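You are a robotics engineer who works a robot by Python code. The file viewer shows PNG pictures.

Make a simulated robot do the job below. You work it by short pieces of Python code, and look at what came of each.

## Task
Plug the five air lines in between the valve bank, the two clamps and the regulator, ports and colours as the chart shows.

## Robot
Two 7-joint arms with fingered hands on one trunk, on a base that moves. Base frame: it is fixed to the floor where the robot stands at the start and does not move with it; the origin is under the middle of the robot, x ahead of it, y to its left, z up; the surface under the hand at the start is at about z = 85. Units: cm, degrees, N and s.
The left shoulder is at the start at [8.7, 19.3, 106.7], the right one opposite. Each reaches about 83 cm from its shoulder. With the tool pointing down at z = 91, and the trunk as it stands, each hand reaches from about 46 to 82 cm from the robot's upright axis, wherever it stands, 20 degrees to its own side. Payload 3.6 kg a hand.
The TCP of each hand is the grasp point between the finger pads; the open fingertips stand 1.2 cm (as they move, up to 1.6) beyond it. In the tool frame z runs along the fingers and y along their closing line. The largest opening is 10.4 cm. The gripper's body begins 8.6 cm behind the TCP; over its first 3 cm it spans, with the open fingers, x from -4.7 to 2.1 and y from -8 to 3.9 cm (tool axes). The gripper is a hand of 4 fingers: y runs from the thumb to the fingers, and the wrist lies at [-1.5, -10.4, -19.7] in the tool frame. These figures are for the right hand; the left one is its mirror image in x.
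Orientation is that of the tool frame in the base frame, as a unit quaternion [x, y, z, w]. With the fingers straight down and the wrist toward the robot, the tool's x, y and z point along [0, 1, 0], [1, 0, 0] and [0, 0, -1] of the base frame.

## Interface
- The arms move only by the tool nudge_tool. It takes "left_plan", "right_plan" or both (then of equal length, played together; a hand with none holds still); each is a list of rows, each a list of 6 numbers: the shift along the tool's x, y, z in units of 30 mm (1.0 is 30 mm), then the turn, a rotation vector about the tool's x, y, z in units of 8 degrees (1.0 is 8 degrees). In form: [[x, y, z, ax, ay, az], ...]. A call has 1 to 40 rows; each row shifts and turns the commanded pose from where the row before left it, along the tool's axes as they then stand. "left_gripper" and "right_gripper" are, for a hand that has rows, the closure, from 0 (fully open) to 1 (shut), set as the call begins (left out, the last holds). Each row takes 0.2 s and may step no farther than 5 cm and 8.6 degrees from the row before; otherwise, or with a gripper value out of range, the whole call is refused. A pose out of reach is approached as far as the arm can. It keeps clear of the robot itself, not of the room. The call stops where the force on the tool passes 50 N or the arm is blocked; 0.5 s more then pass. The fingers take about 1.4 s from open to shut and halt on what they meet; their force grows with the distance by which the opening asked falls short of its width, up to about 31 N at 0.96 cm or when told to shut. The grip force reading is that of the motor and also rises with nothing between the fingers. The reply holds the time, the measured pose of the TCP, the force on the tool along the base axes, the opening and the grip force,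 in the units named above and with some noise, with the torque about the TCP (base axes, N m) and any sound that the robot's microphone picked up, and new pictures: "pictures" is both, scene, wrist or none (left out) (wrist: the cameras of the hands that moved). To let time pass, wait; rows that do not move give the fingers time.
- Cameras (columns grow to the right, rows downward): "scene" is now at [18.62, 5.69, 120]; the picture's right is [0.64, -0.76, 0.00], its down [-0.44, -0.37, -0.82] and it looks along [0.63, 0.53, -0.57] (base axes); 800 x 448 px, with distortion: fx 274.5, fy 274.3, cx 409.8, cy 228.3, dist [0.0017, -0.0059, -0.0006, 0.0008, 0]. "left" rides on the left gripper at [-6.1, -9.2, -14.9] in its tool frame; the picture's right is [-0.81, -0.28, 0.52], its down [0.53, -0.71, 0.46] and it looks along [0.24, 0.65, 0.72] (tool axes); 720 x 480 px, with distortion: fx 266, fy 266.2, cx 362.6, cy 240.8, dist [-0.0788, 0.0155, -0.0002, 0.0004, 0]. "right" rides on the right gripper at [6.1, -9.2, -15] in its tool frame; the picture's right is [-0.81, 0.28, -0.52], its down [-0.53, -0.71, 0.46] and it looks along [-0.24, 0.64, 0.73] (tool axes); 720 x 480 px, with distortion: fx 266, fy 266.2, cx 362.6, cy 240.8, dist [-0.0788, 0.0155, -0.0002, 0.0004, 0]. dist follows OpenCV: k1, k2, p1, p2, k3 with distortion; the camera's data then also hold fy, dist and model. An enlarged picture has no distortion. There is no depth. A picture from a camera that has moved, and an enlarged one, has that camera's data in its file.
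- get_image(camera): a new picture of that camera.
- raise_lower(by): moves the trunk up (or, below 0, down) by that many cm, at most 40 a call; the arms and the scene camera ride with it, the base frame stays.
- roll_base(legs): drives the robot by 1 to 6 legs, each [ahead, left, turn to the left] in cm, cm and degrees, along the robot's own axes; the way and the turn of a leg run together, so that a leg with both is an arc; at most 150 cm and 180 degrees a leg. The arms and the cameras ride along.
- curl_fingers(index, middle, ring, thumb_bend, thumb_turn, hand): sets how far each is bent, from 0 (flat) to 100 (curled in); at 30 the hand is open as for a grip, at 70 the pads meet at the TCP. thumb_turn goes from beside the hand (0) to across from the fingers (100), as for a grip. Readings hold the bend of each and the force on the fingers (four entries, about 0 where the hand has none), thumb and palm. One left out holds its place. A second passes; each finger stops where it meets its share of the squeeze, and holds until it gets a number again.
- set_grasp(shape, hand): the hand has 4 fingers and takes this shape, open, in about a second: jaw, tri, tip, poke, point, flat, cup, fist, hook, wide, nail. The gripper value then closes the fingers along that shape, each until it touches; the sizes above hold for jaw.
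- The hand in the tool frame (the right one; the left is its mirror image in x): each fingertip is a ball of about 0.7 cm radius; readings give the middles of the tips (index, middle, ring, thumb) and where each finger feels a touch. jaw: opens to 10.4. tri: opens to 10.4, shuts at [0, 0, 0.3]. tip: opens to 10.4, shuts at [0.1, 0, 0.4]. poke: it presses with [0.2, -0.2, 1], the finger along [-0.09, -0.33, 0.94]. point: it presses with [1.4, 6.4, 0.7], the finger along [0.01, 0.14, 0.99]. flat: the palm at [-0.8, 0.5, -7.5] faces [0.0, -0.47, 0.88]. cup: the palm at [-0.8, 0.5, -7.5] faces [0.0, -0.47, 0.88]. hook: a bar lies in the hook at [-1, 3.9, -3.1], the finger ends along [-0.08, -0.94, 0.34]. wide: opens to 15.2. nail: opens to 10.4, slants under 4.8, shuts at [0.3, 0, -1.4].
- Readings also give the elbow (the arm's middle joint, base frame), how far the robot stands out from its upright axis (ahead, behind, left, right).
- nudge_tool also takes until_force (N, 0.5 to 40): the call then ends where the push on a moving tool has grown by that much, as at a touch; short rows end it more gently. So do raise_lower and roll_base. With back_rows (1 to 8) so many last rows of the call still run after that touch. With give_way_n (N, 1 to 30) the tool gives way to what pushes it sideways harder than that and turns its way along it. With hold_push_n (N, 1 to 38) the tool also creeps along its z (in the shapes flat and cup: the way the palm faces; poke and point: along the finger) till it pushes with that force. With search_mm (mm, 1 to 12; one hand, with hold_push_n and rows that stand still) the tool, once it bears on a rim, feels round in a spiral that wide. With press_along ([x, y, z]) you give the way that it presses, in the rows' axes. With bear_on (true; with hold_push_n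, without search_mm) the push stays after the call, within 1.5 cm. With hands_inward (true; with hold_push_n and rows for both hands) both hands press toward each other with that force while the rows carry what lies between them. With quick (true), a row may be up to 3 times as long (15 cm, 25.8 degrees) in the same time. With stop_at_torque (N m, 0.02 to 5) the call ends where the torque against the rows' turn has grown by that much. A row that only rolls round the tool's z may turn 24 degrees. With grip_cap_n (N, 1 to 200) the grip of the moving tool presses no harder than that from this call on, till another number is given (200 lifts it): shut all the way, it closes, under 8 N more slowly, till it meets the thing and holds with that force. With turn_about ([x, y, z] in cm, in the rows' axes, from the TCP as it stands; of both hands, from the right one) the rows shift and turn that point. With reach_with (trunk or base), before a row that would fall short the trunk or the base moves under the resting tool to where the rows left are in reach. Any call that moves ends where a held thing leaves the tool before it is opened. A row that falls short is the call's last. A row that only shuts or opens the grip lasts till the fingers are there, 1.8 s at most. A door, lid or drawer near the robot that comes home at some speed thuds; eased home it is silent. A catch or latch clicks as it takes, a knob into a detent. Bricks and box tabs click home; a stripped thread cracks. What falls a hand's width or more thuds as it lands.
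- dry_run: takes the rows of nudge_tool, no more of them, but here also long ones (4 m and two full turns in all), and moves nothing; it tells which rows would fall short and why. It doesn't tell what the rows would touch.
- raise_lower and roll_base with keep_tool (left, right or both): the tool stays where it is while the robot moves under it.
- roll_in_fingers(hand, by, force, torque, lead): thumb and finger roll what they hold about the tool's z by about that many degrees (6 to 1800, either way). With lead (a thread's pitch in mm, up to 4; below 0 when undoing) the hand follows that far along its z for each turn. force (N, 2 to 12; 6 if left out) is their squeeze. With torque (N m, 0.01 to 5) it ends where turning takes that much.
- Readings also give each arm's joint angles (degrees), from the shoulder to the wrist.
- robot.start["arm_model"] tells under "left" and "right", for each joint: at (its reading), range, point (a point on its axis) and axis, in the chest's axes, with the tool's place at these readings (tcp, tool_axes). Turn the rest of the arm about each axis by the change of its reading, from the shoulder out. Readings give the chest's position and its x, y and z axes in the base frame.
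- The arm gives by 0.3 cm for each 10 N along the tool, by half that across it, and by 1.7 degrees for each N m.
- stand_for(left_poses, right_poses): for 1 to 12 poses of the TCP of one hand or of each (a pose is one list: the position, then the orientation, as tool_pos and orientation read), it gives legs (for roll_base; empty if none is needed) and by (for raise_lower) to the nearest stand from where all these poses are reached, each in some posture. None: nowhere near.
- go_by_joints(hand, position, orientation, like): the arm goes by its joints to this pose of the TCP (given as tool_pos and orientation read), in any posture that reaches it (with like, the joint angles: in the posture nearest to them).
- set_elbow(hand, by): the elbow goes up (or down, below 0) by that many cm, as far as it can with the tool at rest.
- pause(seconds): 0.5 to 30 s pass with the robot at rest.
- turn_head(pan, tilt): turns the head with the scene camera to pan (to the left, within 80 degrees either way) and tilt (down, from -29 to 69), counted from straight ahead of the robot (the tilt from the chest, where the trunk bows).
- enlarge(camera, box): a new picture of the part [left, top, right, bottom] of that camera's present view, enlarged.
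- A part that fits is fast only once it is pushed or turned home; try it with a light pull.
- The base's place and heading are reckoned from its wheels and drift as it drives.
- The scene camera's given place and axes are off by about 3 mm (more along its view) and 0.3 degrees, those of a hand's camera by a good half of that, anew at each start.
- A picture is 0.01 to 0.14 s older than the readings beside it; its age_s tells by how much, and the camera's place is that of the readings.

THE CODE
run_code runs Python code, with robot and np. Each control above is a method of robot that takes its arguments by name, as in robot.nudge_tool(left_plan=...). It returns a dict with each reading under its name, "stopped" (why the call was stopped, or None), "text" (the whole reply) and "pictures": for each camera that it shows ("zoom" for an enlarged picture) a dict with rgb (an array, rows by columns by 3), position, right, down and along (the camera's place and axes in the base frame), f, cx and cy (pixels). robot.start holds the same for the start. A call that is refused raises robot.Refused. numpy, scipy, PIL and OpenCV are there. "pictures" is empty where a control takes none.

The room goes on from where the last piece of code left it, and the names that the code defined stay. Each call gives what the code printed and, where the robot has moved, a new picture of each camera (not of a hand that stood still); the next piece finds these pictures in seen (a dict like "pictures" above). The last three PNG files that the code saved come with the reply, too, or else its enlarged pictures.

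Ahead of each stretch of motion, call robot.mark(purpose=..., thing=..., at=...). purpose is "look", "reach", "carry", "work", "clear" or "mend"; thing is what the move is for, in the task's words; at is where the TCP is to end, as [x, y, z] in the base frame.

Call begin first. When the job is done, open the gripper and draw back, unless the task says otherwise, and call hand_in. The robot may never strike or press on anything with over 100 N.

Request:
begin()

```text
The code runs in /workdir/runs/start0.
clock: 0.0
left_tool_pos: [29.89, 39.47, 117.77]
left_orientation: [0.706, 0.708, 0.0, 0.0]
left_contact_force: [0.4, 0.3, -0.2]
left_torque: [0.0, -0.07, -0.01]
left_opening: 10.35
left_finger_force: 0.1
left_shape: jaw
left_bend: [30.0, 30.0, 30.0, 30.0, 97.0]
left_finger forces: [0.0, 0.0, 0.1, 0.0, 0.0, 0.0]
left_fingertips: [[-0.62, 5.82, 0.24], [1.03, 5.86, 0.39], [2.85, 6.01, -0.05], [-0.08, -5.88, 0.2]]
left_joint angles: [85.5, 126.4, -7.6, 110.3, 126.0, -86.0, 11.9]
left_elbow: [-3.43, 44.63, 120.47]
right_tool_pos: [41.89, 3.22, 122.14]
right_orientation: [0.707, 0.707, 0.001, 0.001]
right_contact_force: [-0.3, -0.2, 0.3]
right_torque: [0.0, 0.03, -0.01]
right_opening: 10.38
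right_finger_force: 0.1
right_shape: jaw
right_bend: [30.0, 30.0, 30.0, 30.0, 97.0]
right_finger forces: [0.0, 0.1, 0.0, 0.0, 0.0, 0.0]
right_fingertips: [[0.58, 5.75, 0.33], [-1.17, 5.95, 0.43], [-2.82, 5.95, -0.02], [-0.01, -5.94, 0.25]]
right_joint angles: [163.0, 12.0, -65.2, 89.4, -88.6, 115.2, -102.1]
right_elbow: [32.46, -22.99, 127.11]
trunk travel left (down, up): [-29.6, 24.0]
robot x, y, heading: [0.03, 0.13, 0.0]
stands out: [49.5, 28.5, 51.8, 30.1]
chest position: [7.06, 0.05, 107.97]
chest axes: [[0.8248, 0.0, -0.5654], [0.0, 1.0, 0.0], [0.5654, 0.0, 0.8248]]
head pan, tilt: [40.1, 34.8]
at 0 s; pictures: scene, right, left
```

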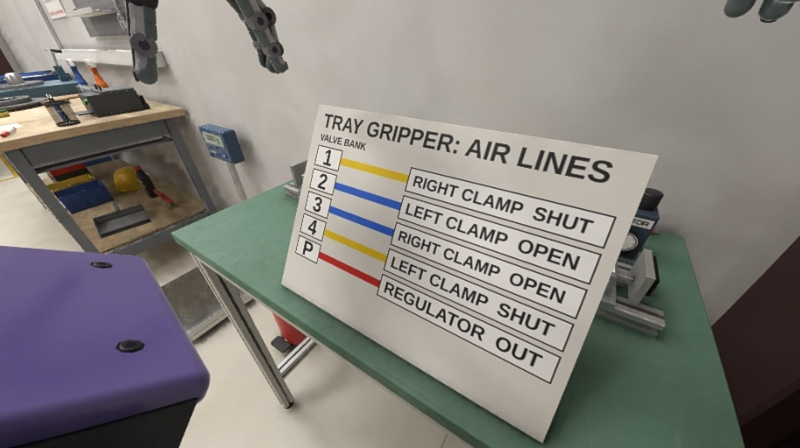

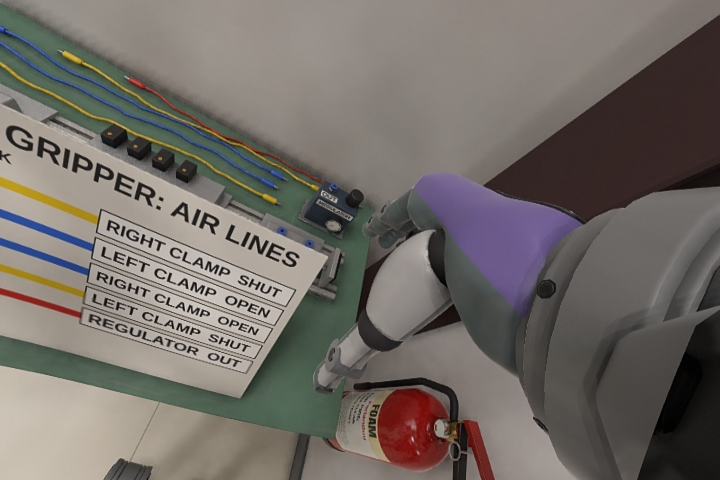

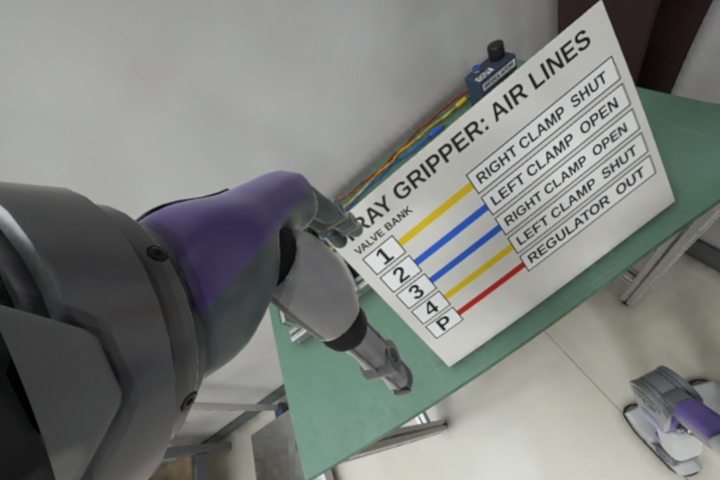

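```python
import json, os
print(os.getcwd(), os.listdir('.'))
s=robot.start
for k,v in s.items():
    if k not in('pictures','text'): print(k, v)
for c,p in s['pictures'].items():
    print(c,{k:v for k,v in p.items() if k!='rgb'})
print([m for m in dir(robot) if not m.startswith('_')])
r=robot.enlarge(camera='right',box=[0,0,380,320])
print(r['text'])
```

```text
/workdir/runs/start0 ['now.json', '.link', '.new', '.mark', '.shown', 'printed.txt', 'pics']
stopped None
clock 0.0
left_tool_pos [29.89, 39.47, 117.77]
left_orientation [0.706, 0.708, 0.0, 0.0]
left_contact_force [0.4, 0.3, -0.2]
left_torque [0.0, -0.07, -0.01]
left_opening 10.35
left_finger_force 0.1
left_shape jaw
left_bend [30.0, 30.0, 30.0, 30.0, 97.0]
left_finger forces [0.0, 0.0, 0.1, 0.0, 0.0, 0.0]
left_fingertips [[-0.62, 5.82, 0.24], [1.03, 5.86, 0.39], [2.85, 6.01, -0.05], [-0.08, -5.88, 0.2]]
left_joint angles [85.5, 126.4, -7.6, 110.3, 126.0, -86.0, 11.9]
left_elbow [-3.43, 44.63, 120.47]
right_tool_pos [41.89, 3.22, 122.14]
right_orientation [0.707, 0.707, 0.001, 0.001]
right_contact_force [-0.3, -0.2, 0.3]
right_torque [0.0, 0.03, -0.01]
right_opening 10.38
right_finger_force 0.1
right_shape jaw
right_bend [30.0, 30.0, 30.0, 30.0, 97.0]
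right_finger forces [0.0, 0.1, 0.0, 0.0, 0.0, 0.0]
right_fingertips [[0.58, 5.75, 0.33], [-1.17, 5.95, 0.43], [-2.82, 5.95, -0.02], [-0.01, -5.94, 0.25]]
right_joint angles [163.0, 12.0, -65.2, 89.4, -88.6, 115.2, -102.1]
right_elbow [32.46, -22.99, 127.11]
trunk travel left (down, up) [-29.6, 24.0]
robot x, y, heading [0.03, 0.13, 0.0]
stands out [49.5, 28.5, 51.8, 30.1]
chest position [7.06, 0.05, 107.97]
chest axes [[0.8248, 0.0, -0.5654], [0.0, 1.0, 0.0], [0.5654, 0.0, 0.8248]]
head pan, tilt [40.1, 34.8]
arm_model {'left': {'at': [85.52, 126.39, -7.61, 110.28, 126.04, -85.96, 11.91], 'range': [[-66.0, 170.0], [-23.0, 147.0], [-147.0, 147.0], [2.0, 144.0], [-164.0, 164.0], [-115.0, 115.0], [-172.0, 172.0]], 'point': [[2.0, 12.46, 0.0], [2.0, 19.26, 0.0], [-3.54, 26.8, 0.43], [-15.92, 44.6, 4.3], [-13.88, 44.99, 13.74], [-6.49, 40.97, 31.43], [-1.27, 40.98, 29.68]], 'axis': [[0.0, -1.0, 0.0], [0.0781, 0.0, 0.9969], [0.5915, -0.805, -0.0464], [0.7851, 0.5881, -0.1943], [-0.3773, 0.2053, -0.9031], [-0.0648, -0.9786, -0.1954], [-0.9481, -0.0007, 0.3179]], 'slides': [False, False, False, False, False, False, False], 'tcp': [13.29, 39.49, 21.08], 'tool_axes': [[-0.0008, 1.0, -0.0003], [0.8245, 0.0009, 0.5659], [0.5659, 0.0002, -0.8245]]}, 'right': {'at': [163.03, 12.04, -65.21, 89.4, -88.62, 115.16, -102.07], 'range': [[-66.0, 170.0], [-23.0, 147.0], [-147.0, 147.0], [2.0, 144.0], [-164.0, 164.0], [-115.0, 115.0], [-172.0, 172.0]], 'point': [[2.0, -12.46, 0.0], [2.0, -19.26, 0.0], [4.67, -21.21, 8.76], [9.9, -23.18, 30.07], [7.58, -15.66, 35.68], [0.87, 1.69, 41.81], [6.08, 1.68, 40.07]], 'axis': [[0.0, -1.0, 0.0], [0.9565, 0.0, -0.2918], [0.2854, -0.2087, 0.9354], [-0.8938, -0.4101, 0.1812], [-0.3428, 0.8856, 0.3133], [-0.3105, 0.208, -0.9276], [0.9482, -0.0007, -0.3176]],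 'slides': [False, False, False, False, False, False, False], 'tcp': [20.64, 3.17, 31.47], 'tool_axes': [[0.0003, 1.0, -0.0013], [0.8243, 0.0005, 0.5662], [0.5662, -0.0013, -0.8243]]}}
scene {'position': array([ 18.62,   5.69, 120.  ]), 'right': array([ 0.6443, -0.7648,  0.    ]), 'down': array([-0.4364, -0.3676, -0.8212]), 'along': array([ 0.6281,  0.5291, -0.5706]), 'f': 274.5, 'cx': 409.8, 'cy': 228.3, 'fy': 274.3, 'dist': array([ 0.0017, -0.0059, -0.0006,  0.0008,  0.    ]), 'model': 'radial', 'age_s': 0.04}
right {'position': array([ 32.78,   9.39, 136.98]), 'right': array([ 0.2763, -0.8093,  0.5183]), 'down': array([-0.7118, -0.5346, -0.4555]), 'along': array([ 0.6457, -0.2431, -0.7238]), 'f': 266.0, 'cx': 362.6, 'cy': 240.8, 'fy': 266.2, 'dist': array([-0.0788,  0.0155, -0.0002,  0.0004,  0.    ]), 'model': 'radial', 'age_s': 0.047}
left {'position': array([ 20.7 ,  33.3 , 132.74]), 'right': array([-0.2739, -0.8094, -0.5195]), 'down': array([-0.7141,  0.5331, -0.4539]), 'along': array([ 0.6443,  0.2466, -0.724 ]), 'f': 266.0, 'cx': 362.6, 'cy': 240.8, 'fy': 266.2, 'dist': array([-0.0788,  0.0155, -0.0002,  0.0004,  0.    ]), 'model': 'radial', 'age_s': 0.052}
['Refused', 'start']
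1.36 times; it has an f, cx and cy of its own
at 0 s; pictures: 002_zoom.png
```

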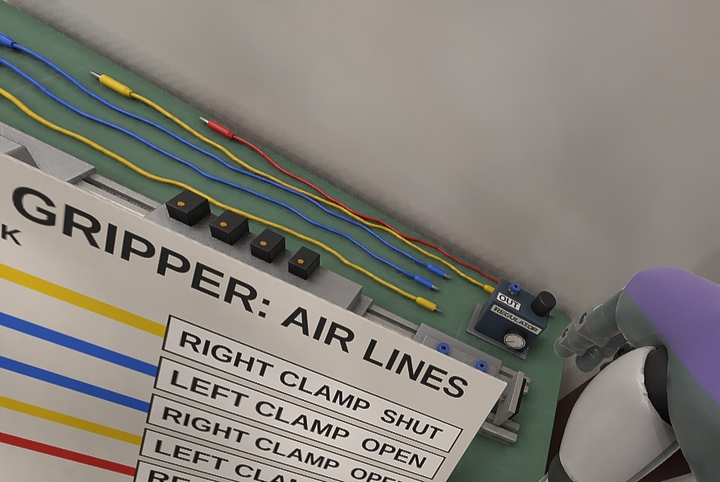

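```python
import cv2, numpy as np
from scipy.spatial.transform import Rotation as Rot
from PIL import Image
np.set_printoptions(precision=2,suppress=True,linewidth=150)
def Kd(p):
    K=np.array([[p['f'],0,p['cx']],[0,p.get('fy',p['f']),p['cy']],[0,0,1.]])
    d=np.array(p.get('dist',np.zeros(5)),float) if p.get('dist') is not None else np.zeros(5)
    return K,d
def Rc(p): return np.array([p['right'],p['down'],p['along']],float)
def ray(p,u,v):
    K,d=Kd(p)
    x=cv2.undistortPointsIter(np.array([[[u,v]]],float),K,d,None,None,(3,50,1e-9))[0,0]
    w=Rc(p).T@np.array([x[0],x[1],1.])
    return np.array(p['position'],float),w/np.linalg.norm(w)
def onz(p,u,v,z):
    o,w=ray(p,u,v); return o+w*(z-o[2])/w[2]
def proj(p,X):
    K,d=Kd(p); X=np.atleast_2d(np.array(X,float))
    c=(X-np.array(p['position']))@Rc(p).T
    return cv2.projectPoints(c,np.zeros(3),np.zeros(3),K,d)[0][:,0]
def tri(*obs):
    A=np.zeros((3,3));b=np.zeros(3);rs=[]
    for p,u,v in obs:
        o,w=ray(p,u,v);M=np.eye(3)-np.outer(w,w);A+=M;b+=M@o;rs.append((o,M))
    X=np.linalg.solve(A,b)
    return X,[round(float(np.linalg.norm(M@(X-o))),2) for o,M in rs]
P0=robot.start['pictures'];S,R_,L_=P0['scene'],P0['right'],P0['left']
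print('chart TR',tri((S,657,155),(R_,327,254),(L_,602,1)))
print('chart BR',tri((S,541,443),(R_,240,398),(L_,675,201)))
print('chart BL',tri((S,281,285),(L_,450,367)))
print('chart TL',onz(S,319,104,108))
for n,(u,v) in dict(tabNL=(172,233),tabFR=(684,236),tabR=(760,447),tabN=(500,447)).items(): print(n,onz(S,u,v,85))
for n,(u,v) in dict(FR=(375,208),NR=(335,438),N=(0,366),F=(0,2),red=(135,82),yel=(70,56),bl=(268,183),bl2=(278,175),y=(270,200),reg=(330,220)).items(): print(n,onz(R_,u,v,85))
print('knob',tri((S,653,192),(R_,356,195),(L_,495,44)))
```

```text
chart TR (array([ 50.14,   4.23, 111.67]), [0.02, 0.4, 0.39])
chart BR (array([35.5 ,  1.95, 85.63]), [0.2, 0.28, 0.25])
chart BL (array([29.33, 43.03, 85.95]), [0.09, 0.09])
chart TL [ 55.63  63.02 108.  ]
tabNL [22.2  76.75 85.  ]
tabFR [92.86 -8.85 85.  ]
tabR [ 49.92 -16.12  85.  ]
tabN [32.62  5.22 85.  ]
FR [93.08 -7.97 85.  ]
NR [ 35.75 -16.72  85.  ]
N [28.42 30.35 85.  ]
F [78.85 83.57 85.  ]
red [81.27 58.02 85.  ]
yel [77.01 69.08 85.  ]
bl [77.85 20.07 85.  ]
bl2 [81.96 19.53 85.  ]
y [73.75 17.16 85.  ]
reg [78.93  2.34 85.  ]
knob (array([77.44,  1.33, 98.36]), [0.32, 0.39, 0.06])
at 0 s; pictures: none, as the robot has not moved
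```

```python
z1=robot.enlarge(camera='right',box=[230,140,380,260])['pictures']['zoom']
z2=robot.enlarge(camera='right',box=[0,15,160,135])['pictures']['zoom']
z3=robot.enlarge(camera='scene',box=[570,170,720,350])['pictures']['zoom']
```

```text
at 0 s; pictures: 003_zoom.png, 004_zoom.png, 005_zoom.png
```

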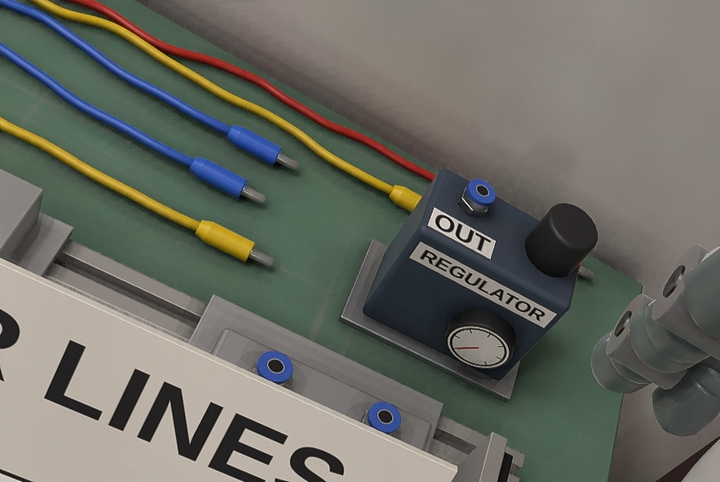

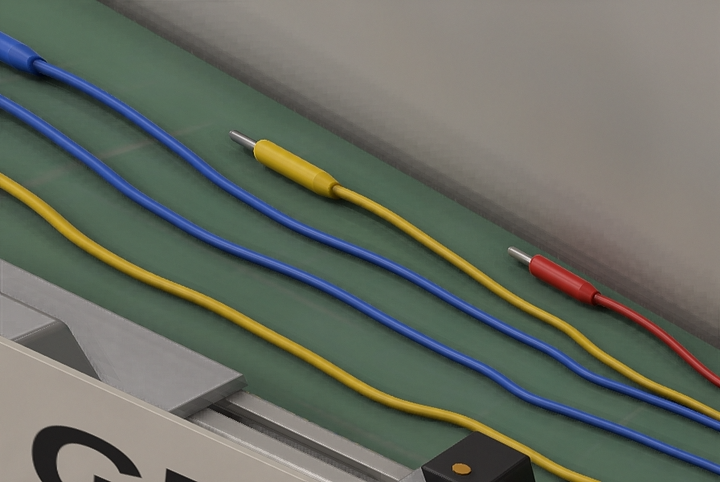

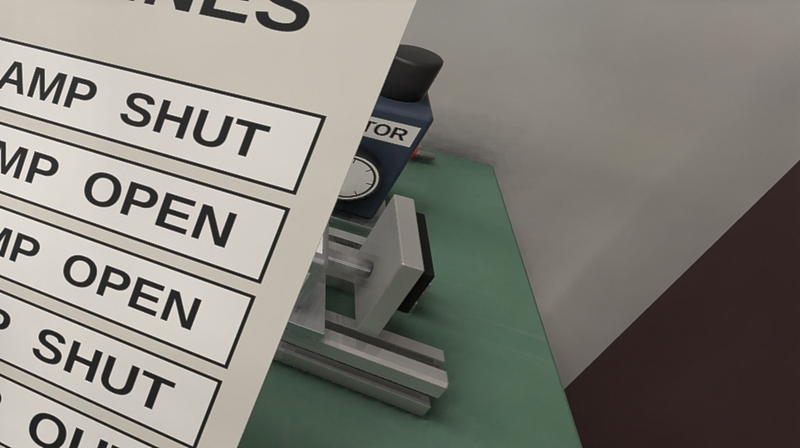

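```python
robot.mark(purpose='look',thing='valve bank, clamps and air lines behind the chart',at=[41.9,3.2,146])
r=robot.raise_lower(by=24)
print(r['text'])
r=robot.turn_head(pan=25,tilt=45)
print(r['text'])
```

```text
clock: 3.5
left_tool_pos: [30.09, 39.5, 141.65]
left_orientation: [0.706, 0.708, 0.0, 0.001]
left_contact_force: [-0.1, -0.7, 0.1]
left_torque: [-0.03, -0.05, -0.02]
left_opening: 10.35
left_finger_force: 0.1
left_shape: jaw
left_bend: [30.0, 30.0, 30.0, 30.0, 97.0]
left_finger forces: [0.0, 0.0, 0.1, 0.0, 0.0, 0.1]
left_fingertips: [[-0.62, 5.82, 0.24], [1.03, 5.86, 0.39], [2.85, 6.01, -0.05], [-0.08, -5.88, 0.2]]
left_joint angles: [34.8, 116.4, 11.5, 103.3, 115.6, -85.1, 17.1]
left_elbow: [-3.83, 46.75, 145.59]
right_tool_pos: [41.97, 3.24, 145.93]
right_orientation: [0.707, 0.708, -0.001, 0.001]
right_contact_force: [-0.1, 0.4, 0.8]
right_torque: [0.02, 0.0, 0.01]
right_opening: 10.38
right_finger_force: 0.1
right_shape: jaw
right_bend: [30.0, 30.0, 30.0, 30.0, 97.0]
right_finger forces: [0.0, 0.1, 0.0, 0.0, 0.0, 0.0]
right_fingertips: [[0.58, 5.75, 0.33], [-1.17, 5.95, 0.43], [-2.82, 5.95, -0.02], [-0.01, -5.94, 0.25]]
right_joint angles: [135.3, 10.4, -74.7, 75.5, -92.9, 105.4, -115.5]
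right_elbow: [24.58, -22.15, 151.03]
trunk travel left (down, up): [-53.6, 0.0]
robot x, y, heading: [0.04, 0.13, 0.0]
stands out: [49.7, 26.0, 54.2, 29.3]
chest position: [-1.55, -0.09, 131.52]
chest axes: [[0.9921, -0.0001, -0.1255], [0.0001, 1.0, -0.0001], [0.1255, 0.0001, 0.9921]]
head pan, tilt: [40.1, 34.8]
clock: 4.7
left_tool_pos: [30.07, 39.42, 141.73]
left_orientation: [0.706, 0.708, 0.0, 0.002]
left_contact_force: [0.2, 0.6, -0.8]
left_torque: [0.04, 0.01, -0.01]
left_opening: 10.35
left_finger_force: 0.2
left_shape: jaw
left_bend: [30.0, 30.0, 30.0, 30.0, 97.0]
left_finger forces: [0.0, 0.0, 0.1, 0.0, 0.0, 0.1]
left_fingertips: [[-0.62, 5.82, 0.24], [1.03, 5.86, 0.39], [2.85, 6.01, -0.05], [-0.08, -5.88, 0.2]]
left_joint angles: [35.0, 116.4, 11.4, 103.4, 115.6, -85.1, 17.2]
left_elbow: [-3.75, 47.03, 145.44]
right_tool_pos: [41.93, 3.15, 146.01]
right_orientation: [0.706, 0.708, 0.001, 0.003]
right_contact_force: [0.6, -0.1, -0.3]
right_torque: [-0.01, -0.01, -0.01]
right_opening: 10.38
right_finger_force: 0.2
right_shape: jaw
right_bend: [30.0, 30.0, 30.0, 30.0, 97.0]
right_finger forces: [0.0, 0.0, 0.0, 0.0, 0.1, 0.0]
right_fingertips: [[0.58, 5.75, 0.33], [-1.17, 5.95, 0.43], [-2.82, 5.95, -0.02], [-0.01, -5.94, 0.25]]
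right_joint angles: [135.4, 10.6, -74.7, 75.7, -92.9, 105.4, -115.3]
right_elbow: [24.52, -22.35, 151.08]
trunk travel left (down, up): [-53.6, 0.0]
robot x, y, heading: [0.03, 0.13, 0.0]
stands out: [49.5, 26.0, 54.2, 29.4]
chest position: [-1.56, 0.02, 131.42]
chest axes: [[0.9922, 0.0, -0.1248], [0.0, 1.0, 0.0], [0.1248, 0.0, 0.9922]]
head pan, tilt: [25.1, 45.0]
at 5 s; pictures: scene, right, left
```

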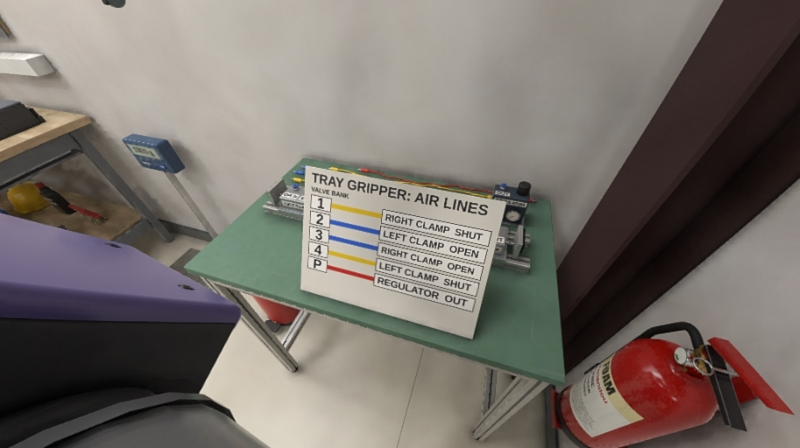

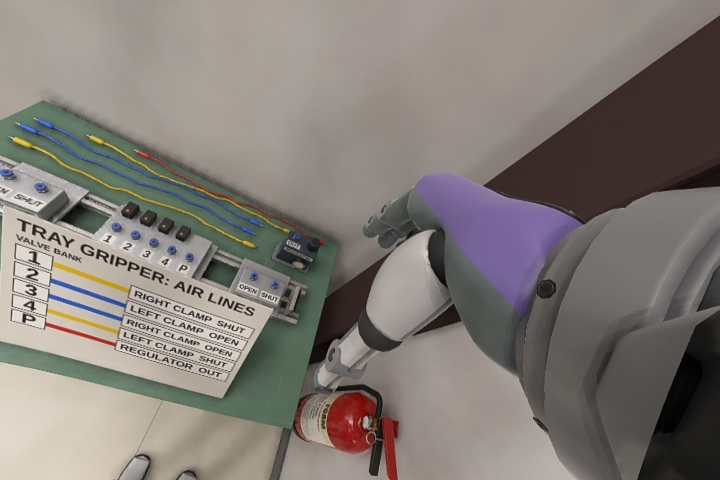

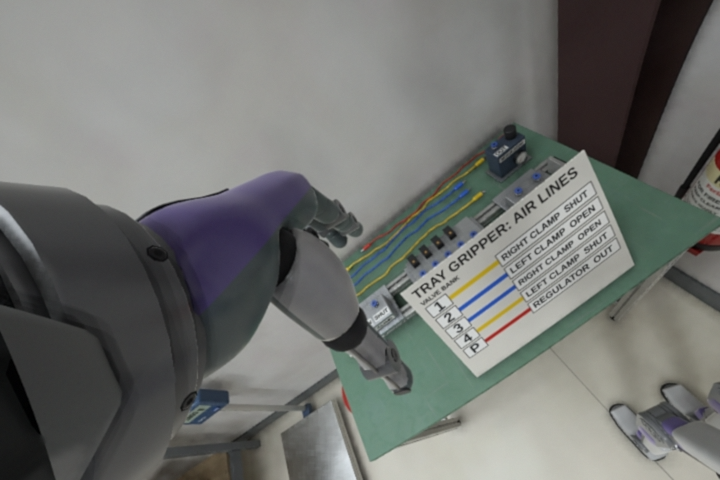

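```python
P1=dict(seen)
for c,p in P1.items(): print(c,{k:v for k,v in p.items() if k!='rgb'})
za=robot.enlarge(camera='right',box=[0,95,180,235])['pictures']['zoom']
zb=robot.enlarge(camera='right',box=[80,180,230,290])['pictures']['zoom']
zc=robot.enlarge(camera='right',box=[205,205,345,330])['pictures']['zoom']
```

```text
scene {'position': array([  7.64,   3.45, 143.71]), 'right': array([ 0.42, -0.91,  0.  ]), 'down': array([-0.64, -0.3 , -0.71]), 'along': array([ 0.64,  0.3 , -0.71]), 'f': 274.5, 'cx': 409.8, 'cy': 228.3, 'fy': 274.3, 'dist': array([ 0.  , -0.01, -0.  ,  0.  ,  0.  ]), 'model': 'radial', 'age_s': 0.028}
right {'position': array([ 32.67,   9.4 , 160.96]), 'right': array([ 0.27, -0.81,  0.52]), 'down': array([-0.71, -0.54, -0.45]), 'along': array([ 0.65, -0.25, -0.72]), 'f': 266.0, 'cx': 362.6, 'cy': 240.8, 'fy': 266.2, 'dist': array([-0.08,  0.02, -0.  ,  0.  ,  0.  ]), 'model': 'radial', 'age_s': 0.035}
left {'position': array([ 20.68,  33.32, 156.69]), 'right': array([-0.27, -0.81, -0.52]), 'down': array([-0.71,  0.53, -0.46]), 'along': array([ 0.65,  0.24, -0.72]), 'f': 266.0, 'cx': 362.6, 'cy': 240.8, 'fy': 266.2, 'dist': array([-0.08,  0.02, -0.  ,  0.  ,  0.  ]), 'model': 'radial', 'age_s': 0.04}
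at 5 s; pictures: 009_zoom.png, 010_zoom.png, 011_zoom.png
```

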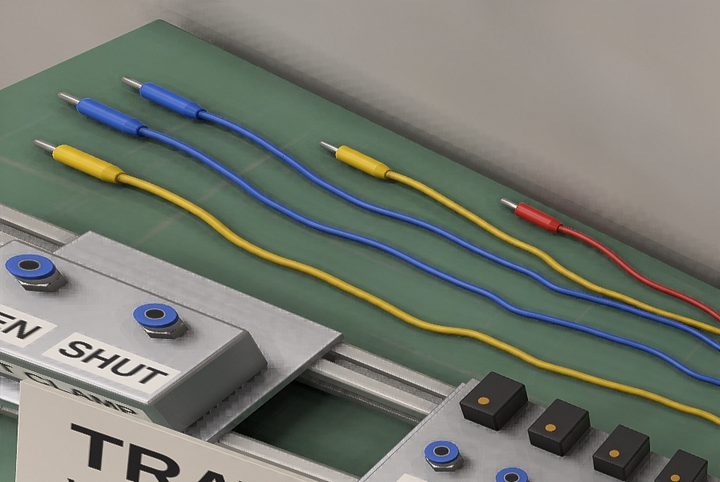

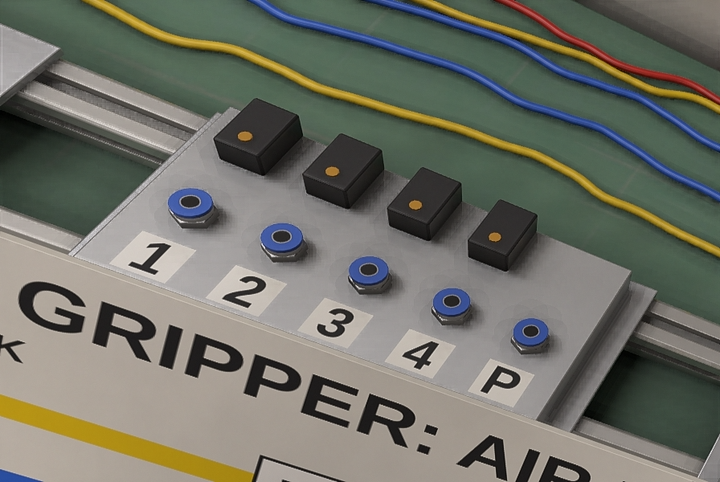

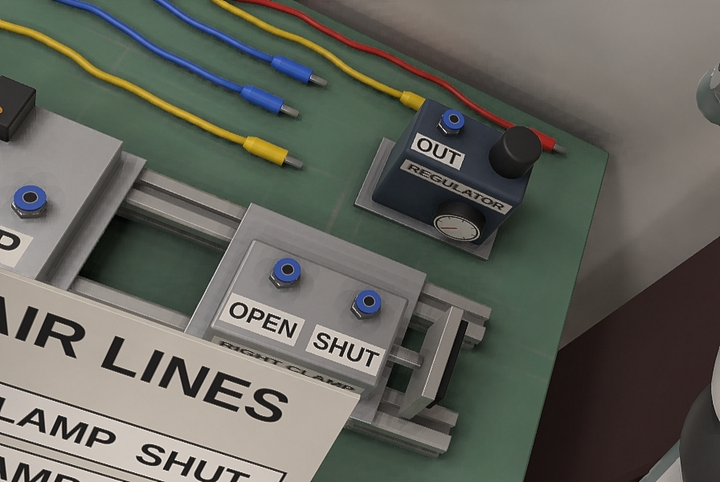

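```python
zd=robot.enlarge(camera='left',box=[335,195,500,345])['pictures']['zoom']
ze=robot.enlarge(camera='left',box=[440,115,600,235])['pictures']['zoom']
zf=robot.enlarge(camera='scene',box=[250,140,410,230])['pictures']['zoom']
```

```text
at 5 s; pictures: 012_zoom.png, 013_zoom.png, 014_zoom.png
```

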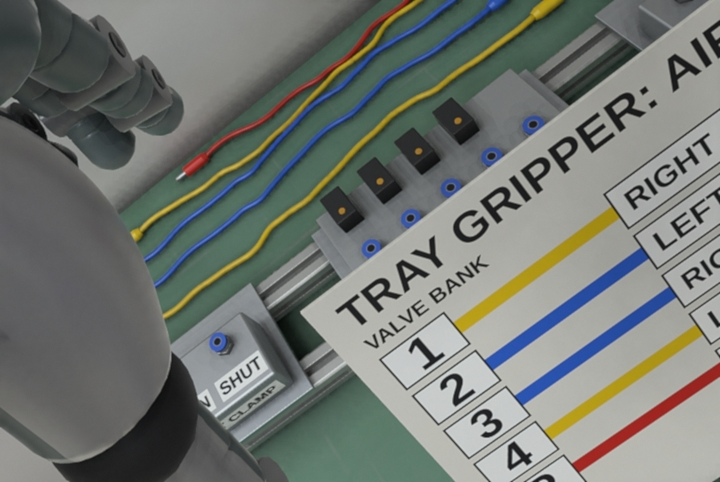

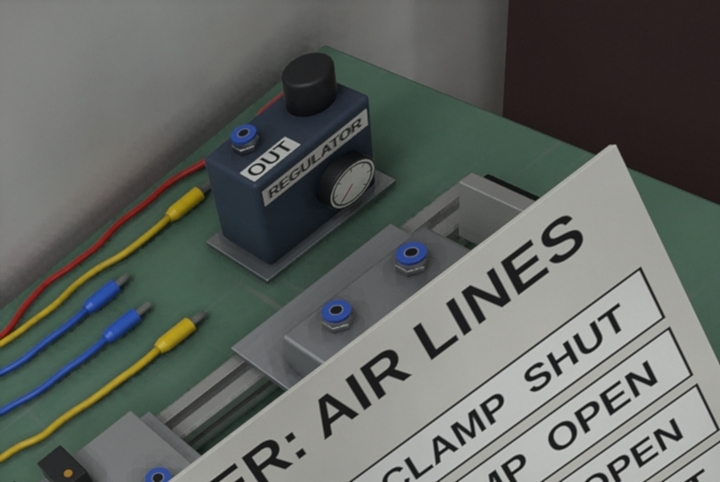

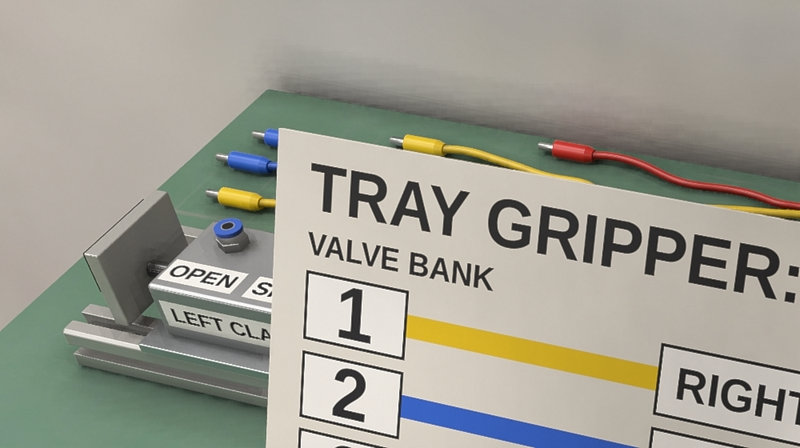

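```python
ports={}
obs={'1':[(zb,190,202),(zd,371,248)],'2':[(zb,282,237),(zd,410,217)],'3':[(zb,368,269),(zd,451,187)],'4':[(zb,451,301),(zd,492,156)],'P':[(zb,531,331),(zd,533,124),(zc,30,197)],
'LS':[(za,155,314),(zd,218,341)],'LO':[(za,29,265),(zf,228,226)],'RO':[(zc,287,269),(ze,337,309)],'RS':[(zc,368,301),(ze,412,252)],'REG':[(zc,452,119),(ze,244,133),(z1,481,190)]}
for k,o in obs.items():
    X,e=tri(*o);ports[k]=X;print(k,X,e)
print('chart TL',tri((zd,301,311),(zf,279,128),(za,22,380)))
print('chart TR',tri((zc,360,394),(ze,613,145)))
print('table FL',tri((za,160,19),(zf,268,90)))
print('table FR',tri((zc,608,153),(ze,326,45)))
print('knob',tri((zc,520,143),(ze,309,68)))
print('red L tip',tri((za,502,201),(zd,177,179),(zf,539,146),(z2,508,250)))
print('yel2 L tip',tri((za,321,144),(zf,390,141),(z2,231,134)))
print('Y1 R tip',tri((zc,302,164),(ze,206,314),(z1,273,262)))
print('B1 R tip',tri((zc,298,114),(ze,150,305),(z1,265,199)))
print('B2 R tip',tri((zc,326,83),(ze,129,277),(z1,298,167)))
print('Y1 L tip',tri((za,36,142),(zf,206,193)))
print('B1 L tip',tri((za,59,95),(zf,217,157)))
print('B2 L tip',tri((za,123,79),(zf,252,134)))
print('Red R tip',tri((zc,566,151),(z1,594,276)))
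```

```text
1 [56.03 42.22 92.96] [0.08, 0.08]
2 [56.64 38.05 93.05] [0.05, 0.05]
3 [57.15 33.91 93.17] [0.13, 0.13]
4 [57.74 29.77 93.16] [0.13, 0.13]
P [58.44 25.67 93.11] [0.08, 0.17, 0.09]
LS [54.96 57.81 94.19] [0.07, 0.07]
LO [54.05 63.11 94.68] [0.06, 0.06]
RO [61.66 10.41 94.6 ] [0.17, 0.17]
RS [62.46  4.75 94.56] [0.18, 0.18]
REG [77.17  6.62 97.27] [0.2, 0.18, 0.16]
chart TL (array([ 44.26,  45.11, 111.78]), [0.05, 0.03, 0.03])
chart TR (array([ 50.33,   3.96, 111.71]), [0.22, 0.22])
table FL (array([78.32, 83.94, 85.73]), [0.15, 0.15])
table FR (array([91.34, -8.3 , 86.01]), [0.26, 0.26])
knob (array([77.27,  1.35, 99.14]), [0.23, 0.23])
red L tip (array([79.75, 59.02, 86.33]), [0.11, 0.05, 0.23, 0.23])
yel2 L tip (array([75.45, 69.5 , 86.45]), [0.12, 0.16, 0.18])
Y1 R tip (array([73.4 , 14.2 , 86.32]), [0.28, 0.36, 0.12])
B1 R tip (array([77.26, 16.81, 86.26]), [0.21, 0.28, 0.13])
B2 R tip (array([81.23, 16.52, 86.15]), [0.26, 0.3, 0.11])
Y1 L tip (array([64.27, 77.32, 86.48]), [0.08, 0.08])
B1 L tip (array([68.12, 79.79, 86.59]), [0.15, 0.15])
B2 L tip (array([71.75, 79.55, 86.55]), [0.11, 0.11])
Red R tip (array([89.5 , -4.42, 85.52]), [0.1, 0.1])
at 5 s; pictures: none, as the robot has not moved
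```

```python
TH=np.radians(8.3)
RT=np.array([[np.cos(TH),-np.sin(TH),0],[np.sin(TH),np.cos(TH),0],[0,0,1]])  # table->base
def T(X): return np.array(X,float)@RT
def B(U): return np.array(U,float)@RT.T
for k,X in ports.items(): print(k,T(X))
zg=robot.enlarge(camera='left',box=[560,340,720,480])['pictures']['zoom']
zh=robot.enlarge(camera='scene',box=[100,120,330,300])['pictures']['zoom']
zi=robot.enlarge(camera='right',box=[0,105,75,160])['pictures']['zoom']
```

```text
1 [61.54 33.69 92.96]
2 [61.54 29.47 93.05]
3 [61.45 25.3  93.17]
4 [61.43 21.13 93.16]
P [61.53 16.97 93.11]
LS [62.73 49.27 94.19]
LO [62.59 54.65 94.68]
RO [62.51  1.4  94.6 ]
RS [62.49 -4.32 94.56]
REG [77.31 -4.59 97.27]
at 5 s; pictures: 015_zoom.png, 016_zoom.png, 017_zoom.png
```

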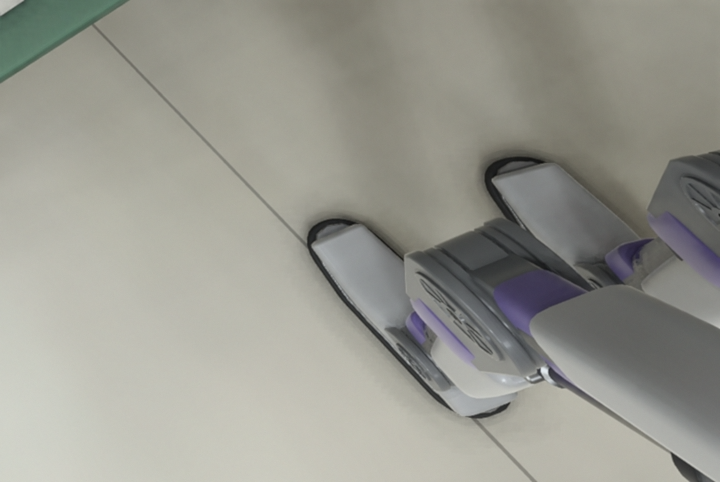

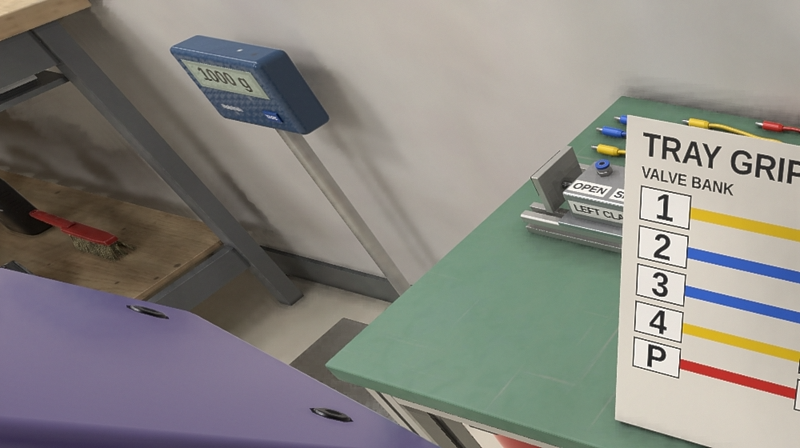

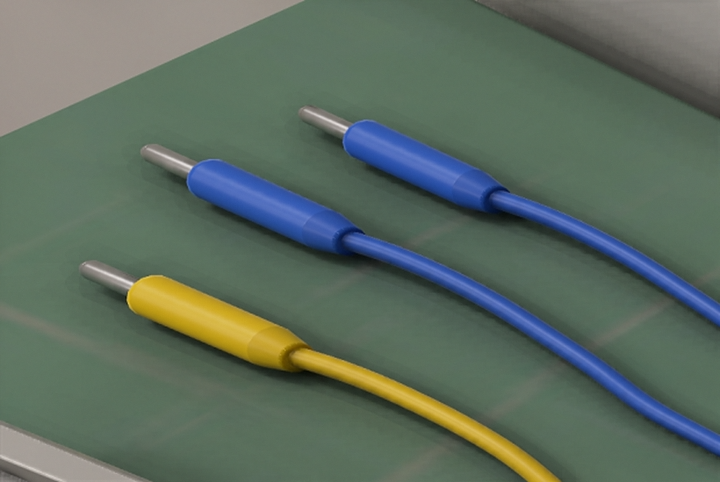

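```python
print('toe L',onz(zg,322,222,2),'toe R',onz(zg,500,160,2),'heel',onz(zg,495,412,2))
for (u,v) in [(300,279),(385,299)]: print('wall foot',T(onz(zh,u,v,0)))
print('table NL',T(onz(zh,326,365,85.8)),T(onz(zh,610,447,85.8)))
for n,(u,v) in dict(tip=(82,266),sl0=(133,291),sl1=(258,344),end=(299,358),wa=(203,297),wb=(185,336),ha=(353,364),hb=(347,381)).items(): print(n,T(onz(zi,u,v,86.45)))
o,w=ray(zi,195,317);D=np.linalg.norm(onz(zi,195,317,86.45)-o)
def ang(p,a,b): return np.arccos(ray(p,*a)[1]@ray(p,*b)[1])
print('dia',ang(zi,(203,296),(185,337))*D,'stem',ang(zi,(112,268),(103,287))*(D+2),'hose',ang(zi,(353,364),(347,381))*(D-2))
Sc=P1['scene']
print('legs of table',T(onz(Sc,296,371,0)),T(onz(Sc,476,439,0)),'NR',T(onz(Sc,565,383,85.8)))
# knee front
o,w=ray(zg,410,255)
for y in (15,18,20): print('knee',o+w*(y-o[1])/w[1])
AM=robot.start['arm_model']
def fk(h,q,full=False):
    m=AM[h];R=np.eye(3);t=np.zeros(3);pts=[];axs=[]
    for i in range(7):
        p=np.array(m['point'][i]);a=np.array(m['axis'][i]);a=a/np.linalg.norm(a)
        pts.append(R@p+t);axs.append(R@a)
        Ri=Rot.from_rotvec(a*np.radians(q[i]-m['at'][i])).as_matrix()
        t=R@(p-Ri@p)+t;R=R@Ri
    tcp=R@np.array(m['tcp'])+t;Rt=R@np.array(m['tool_axes']).T
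    return (tcp,Rt,np.array(pts),np.array(axs)) if full else (tcp,Rt)
for h in('left','right'):
    C=np.array(r['chest axes']).T;c=np.array(r['chest position'])
    tcp,Rt,pts,axs=fk(h,r[h+'_joint angles'],True)
    print(h,C@tcp+c,r[h+'_tool_pos'],C@pts[3]+c,r[h+'_elbow'])
    print(fk(h,[0]*7,True))
```

```text
toe L [ 9.43 10.21  2.  ] toe R [ 9.46 -9.62  2.  ] heel [-9.05  8.8   2.  ]
wall foot [ 91.8  208.51   0.  ]
wall foot [ 92.58 177.99   0.  ]
table NL [32.64 71.61 85.8 ] [32.81 37.21 85.8 ]
tip [74.78 67.45 86.45]
sl0 [74.69 66.3  86.45]
sl1 [74.7  63.62 86.45]
end [74.81 62.8  86.45]
wa [75.39 65.35 86.45]
wb [74.02 64.68 86.45]
ha [75.32 61.98 86.45]
hb [74.73 61.67 86.45]
dia 1.266721014130397 stem 0.5919260685220713 hose 0.5220241186235329
legs of table [35.42 68.53  0.  ] [ 33.98 -18.81   0.  ] NR [ 32.03 -21.39  85.8 ]
knee [10.13 15.   56.94]
knee [11.86 18.   73.28]
knee [13.01 20.   84.17]
left [ 30.02  39.51 141.65] [30.07, 39.42, 141.73] [ -3.77  46.97 145.23] [-3.75, 47.03, 145.44]
(array([ -1.53,  17.78, -82.04]), array([[-0. ,  0.8, -0.6],
       [ 1. ,  0. , -0. ],
       [-0. , -0.6, -0.8]]), array([[  2.  ,  12.46,   0.  ],
       [  2.  ,  19.26,   0.  ],
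       [  2.  ,  19.26,  -9.37],
       [  4.91,  19.26, -31.2 ],
       [  1.99,  19.27, -40.41],
       [  1.99,  19.27, -60.  ],
       [  1.99,  19.28, -65.51]]), array([[ 0., -1.,  0.],
       [ 1.,  0.,  0.],
       [-0., -0.,  1.],
       [ 0., -1., -0.],
       [ 0., -0.,  1.],
       [ 0., -1., -0.],
       [ 0., -0.,  1.]]))
right [ 41.96   3.17 146.04] [41.93, 3.15, 146.01] [ 24.45 -22.22 151.07] [24.52, -22.35, 151.08]
(array([ -1.51, -17.76, -82.03]), array([[ 0. ,  0.8, -0.6],
       [ 1. , -0. , -0. ],
       [-0. , -0.6, -0.8]]), array([[  2.  , -12.46,   0.  ],
       [  2.  , -19.26,   0.  ],
       [  2.  , -19.26,  -9.36],
       [  4.92, -19.25, -31.2 ],
       [  2.  , -19.26, -40.41],
       [  2.01, -19.27, -60.  ],
       [  2.01, -19.26, -65.49]]), array([[ 0., -1.,  0.],
       [-1.,  0., -0.],
       [ 0., -0., -1.],
       [-0., -1.,  0.],
       [ 0., -0., -1.],
       [-0., -1.,  0.],
       [ 0., -0., -1.]]))
at 5 s; pictures: none, as the robot has not moved
```

```python
def brief(r,hs=('left','right')):
    print('t',r['clock'],'stopped',r['stopped'],'chest',r.get('chest position'),'base',r.get('robot x, y, heading'))
    for h in hs:
        print(h,'pos',r[h+'_tool_pos'],'F',r[h+'_contact_force'],'open',r[h+'_opening'],'ff',r[h+'_finger_force'],r[h+'_finger forces'],'bend',r[h+'_bend'])
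        print('   tips',r[h+'_fingertips'],'q',r[h+'_joint angles'],'elb',r[h+'_elbow'])
robot.mark(purpose='reach',thing='air line plugs (shape the hands)',at=[41.9,3.2,146])
r=robot.set_grasp(shape='tip',hand='right')
r=robot.set_grasp(shape='tip',hand='left')
brief(r)
robot.mark(purpose='look',thing='the hands, for clearance',at=[41.9,3.2,146])
r=robot.turn_head(pan=22,tilt=-12)
```

```text
t 6.5 stopped None chest [-1.56, 0.02, 131.42] base [0.03, 0.13, 0.0]
left pos [30.05, 39.41, 141.77] F [-0.4, -0.1, -0.4] open 10.34 ff 0.0 [0.0, 0.0, 0.1, 0.0, 0.0, 0.1] bend [31.0, 90.0, 93.0, 30.0, 97.0]
   tips [[-0.07, 5.78, 0.33], [0.91, -0.32, -4.28], [2.55, -0.77, -5.09], [-0.08, -5.88, 0.2]] q [35.1, 116.4, 11.5, 103.4, 115.6, -85.1, 17.2] elb [-3.75, 47.03, 145.44]
right pos [41.9, 3.15, 146.05] F [-0.2, 0.2, 0.7] open 10.42 ff 0.1 [0.1, 0.0, 0.1, 0.1, 0.1, 0.0] bend [30.0, 93.0, 95.0, 30.0, 97.0]
   tips [[-0.01, 5.81, 0.21], [-0.88, -0.24, -4.68], [-2.45, -0.73, -5.52], [-0.02, -6.05, 0.18]] q [135.4, 10.6, -74.7, 75.7, -92.9, 105.4, -115.3] elb [24.52, -22.35, 151.08]
at 8 s; pictures: scene
```

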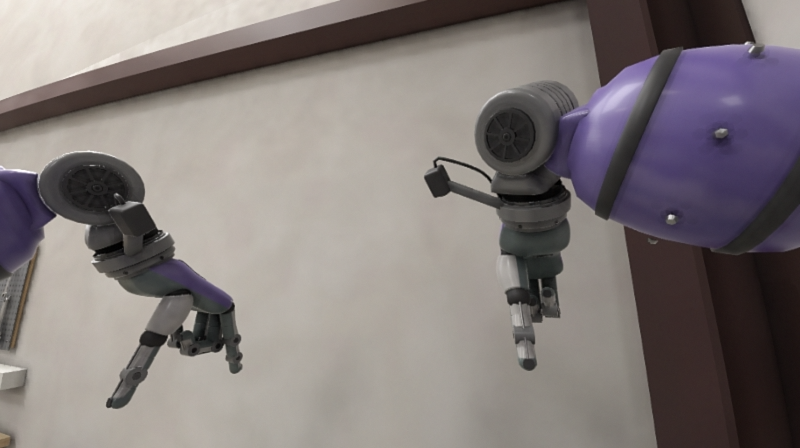

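```python
S2=seen['scene'];rr=r
zr=robot.enlarge(camera='scene',box=[330,70,720,390])['pictures']['zoom']
zl=robot.enlarge(camera='scene',box=[0,130,330,430])['pictures']['zoom']
def pose(r,h): return np.array(r[h+'_tool_pos'],float),Rot.from_quat(r[h+'_orientation']).as_matrix()
for h,z in(('right',zr),('left',zl)):
    p,R=pose(r,h);sx=1 if h=='right' else -1
    im=z['rgb'].copy()
    pts={'tcp':[0,0,0],'cam':[6.1*sx,-9.2,-15],'wr':[-1.5*sx,-10.4,-19.7]}
    for i,t in enumerate(r[h+'_fingertips']): pts['f%d'%i]=t
    for k,t in pts.items():
        X=p+R@np.array(t);u=proj(z,X)[0];D=(X-z['position'])@z['along']
        cv2.circle(im,tuple(int(a) for a in u),3,(255,0,0),-1);cv2.putText(im,k,(int(u[0])+4,int(u[1])),0,0.4,(255,0,0))
        print(h,k,u,'px/cm',z['f']/D)
    Image.fromarray(im).save('hand_%s.png'%h)
```

```text
right tcp [401.52 387.81] px/cm 12.897190400073496
right cam [288.79 177.97] px/cm 14.415018980591908
right wr [401.71  84.67] px/cm 16.19419810057439
right f0 [400.6  376.75] px/cm 10.949135825762037
right f1 [408.22 325.75] px/cm 12.717988362985299
right f2 [429.81 315.2 ] px/cm 13.088284525173508
right f3 [404.   411.34] px/cm 15.89105671881814
left tcp [303.07 365.57] px/cm 12.530653106137432
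left cam [238.22 156.67] px/cm 16.506538935378014
left wr [165.1   92.76] px/cm 14.846865683731329
left f0 [372.41 347.78] px/cm 10.743095123418819
left f1 [302.84 302.82] px/cm 12.097892909760585
left f2 [284.93 291.4 ] px/cm 11.985333981249722
left f3 [201.28 399.59] px/cm 15.253064491294422
at 8 s; pictures: hand_right.png, hand_left.png
```

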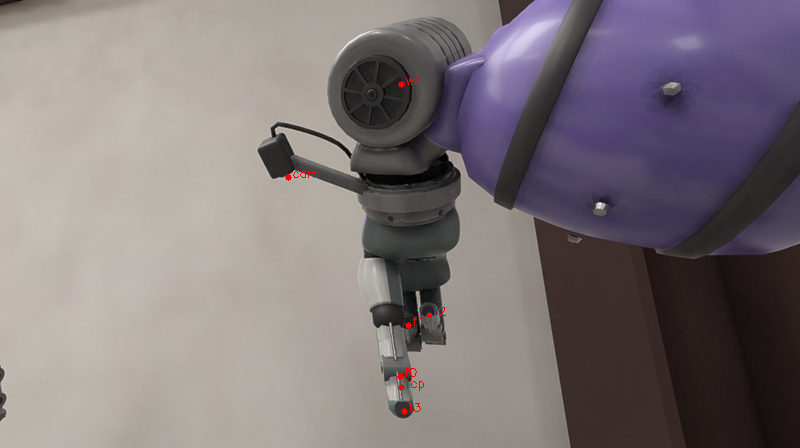

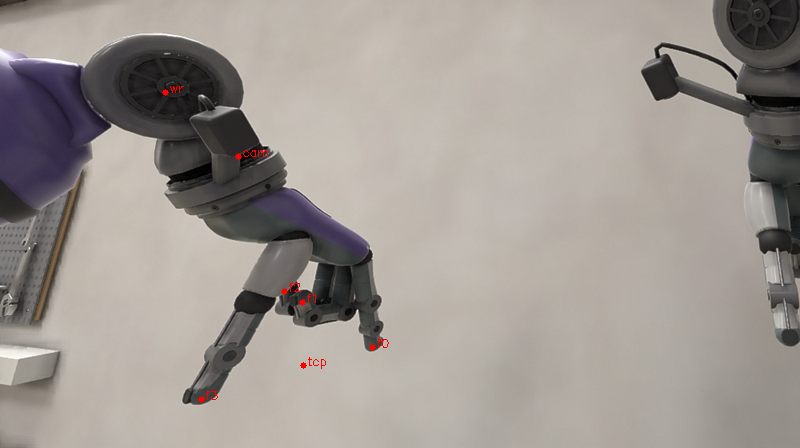

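```python
def TT(*o):
    X,e=tri(*o);return T(X),e
print('sol1 dot',TT((zb,245,136),(zd,343,210)),'sol4 dot',TT((zb,495,237),(zd,458,120)))
print('bank RR',TT((zb,630,270),(zd,513,68)))
print('sol1 RL',TT((zb,256,97),(zd,319,198)))
print('Lplate RR',TT((za,341,333),(zd,251,284)))
print('Rplate RL',TT((zc,250,203),(ze,232,349)))
print('Rplate RR',TT((zc,426,274),(ze,393,225)))
print('Rclamp RL',TT((zc,253,239),(ze,285,337)))
print('reg plate FL',TT((zc,354,204),(ze,268,281)),'FR',TT((zc,488,260),(ze,395,180)),'RL',TT((zc,384,138),(ze,207,242)))
print('reg top RL',TT((zc,426,97),(ze,207,152)),'FL',TT((zc,402,155),(ze,249,192)),'FR',TT((zc,522,200),(ze,369,97)))
print('jaw top',TT((zc,452,306),(ze,472,174)))
for n,(u,v) in dict(FL=(72,252),RL=(218,113),RR=(630,270),FR=(540,425)).items(): print('bank',n,T(onz(zb,u,v,91.9)))
for n,(u,v) in dict(RR=(245,330),FR=(150,400),RL=(12,240)).items(): print('Lclamp',n,T(onz(za,u,v,93.2)))
for n,(u,v) in dict(RR=(408,300),FR=(378,382),FL=(212,325)).items(): print('Rclamp',n,T(onz(zc,u,v,93.2)))
for n,(u,v) in dict(a=(84,256),b=(158,190),c=(168,193)).items(): print('Ljaw',n,T(onz(zf,u,v,94)))
for n,(u,v) in dict(a=(65,328),b=(76,352)).items(): print('rail end',n,T(onz(zf,u,v,88)))
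for n,(u,v) in dict(tip=(273,262),s0=(250,251),s1=(207,231),e=(197,226)).items(): print(n,T(onz(z1,u,v,86.35)))
print('pillar',T(onz(Sc,557,268,85.8)), 'ext',TT((Sc,620,365),(P1['right'],335,394)))
```

```text
sol1 dot (array([65.58, 33.58, 94.08]), [0.12, 0.12]) sol4 dot (array([65.64, 21.11, 94.01]), [0.1, 0.1])
bank RR (array([67.68, 14.41, 92.23]), [0.25, 0.25])
sol1 RL (array([68.08, 34.61, 94.03]), [0.04, 0.04])
Lplate RR (array([68.91, 45.34, 88.61]), [0.13, 0.13])
Rplate RL (array([68.71,  5.45, 88.9 ]), [0.18, 0.18])
Rplate RR (array([68.59, -8.41, 89.09]), [0.27, 0.27])
Rclamp RL (array([64.32,  4.15, 92.93]), [0.22, 0.22])
reg plate FL (array([73.5 , -1.55, 85.99]), [0.19, 0.19]) FR (array([ 73.69, -13.5 ,  85.79]), [0.16, 0.16]) RL (array([80.45, -1.62, 85.87]), [0.17, 0.17])
reg top RL (array([78.46, -2.3 , 96.93]), [0.13, 0.13]) FL (array([74.62, -2.53, 94.52]), [0.09, 0.09]) FR (array([ 74.52, -12.36,  95.13]), [0.32, 0.32])
jaw top (array([63.52, -9.63, 96.21]), [0.35, 0.35])
bank FL [57.47 36.26 91.9 ]
bank RL [67.41 36.3  91.9 ]
bank RR [68.11 14.56 91.9 ]
bank FR [57.14 14.12 91.9 ]
Lclamp RR [64.45 46.36 93.2 ]
Lclamp FR [58.05 46.34 93.2 ]
Lclamp RL [64.31 57.46 93.2 ]
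Rclamp RR [64.45 -7.04 93.2 ]
Rclamp FR [58.13 -7.09 93.2 ]
Rclamp FL [57.93  4.1  93.2 ]
Ljaw a [58.25 61.8  94.  ]
Ljaw b [65.4 61.7 94. ]
Ljaw c [65.29 60.9  94.  ]
rail end a [57.66 65.36 88.  ]
rail end b [55.92 63.22 88.  ]
tip [74.75  3.55 86.35]
s0 [74.72  4.98 86.35]
s1 [74.61  7.56 86.35]
e [74.61  8.16 86.35]
pillar [ 60.57 -21.92  85.8 ] ext (array([ 43.63, -36.8 ,  76.43]), [0.89, 0.89])
at 8 s; pictures: none, as the robot has not moved
```

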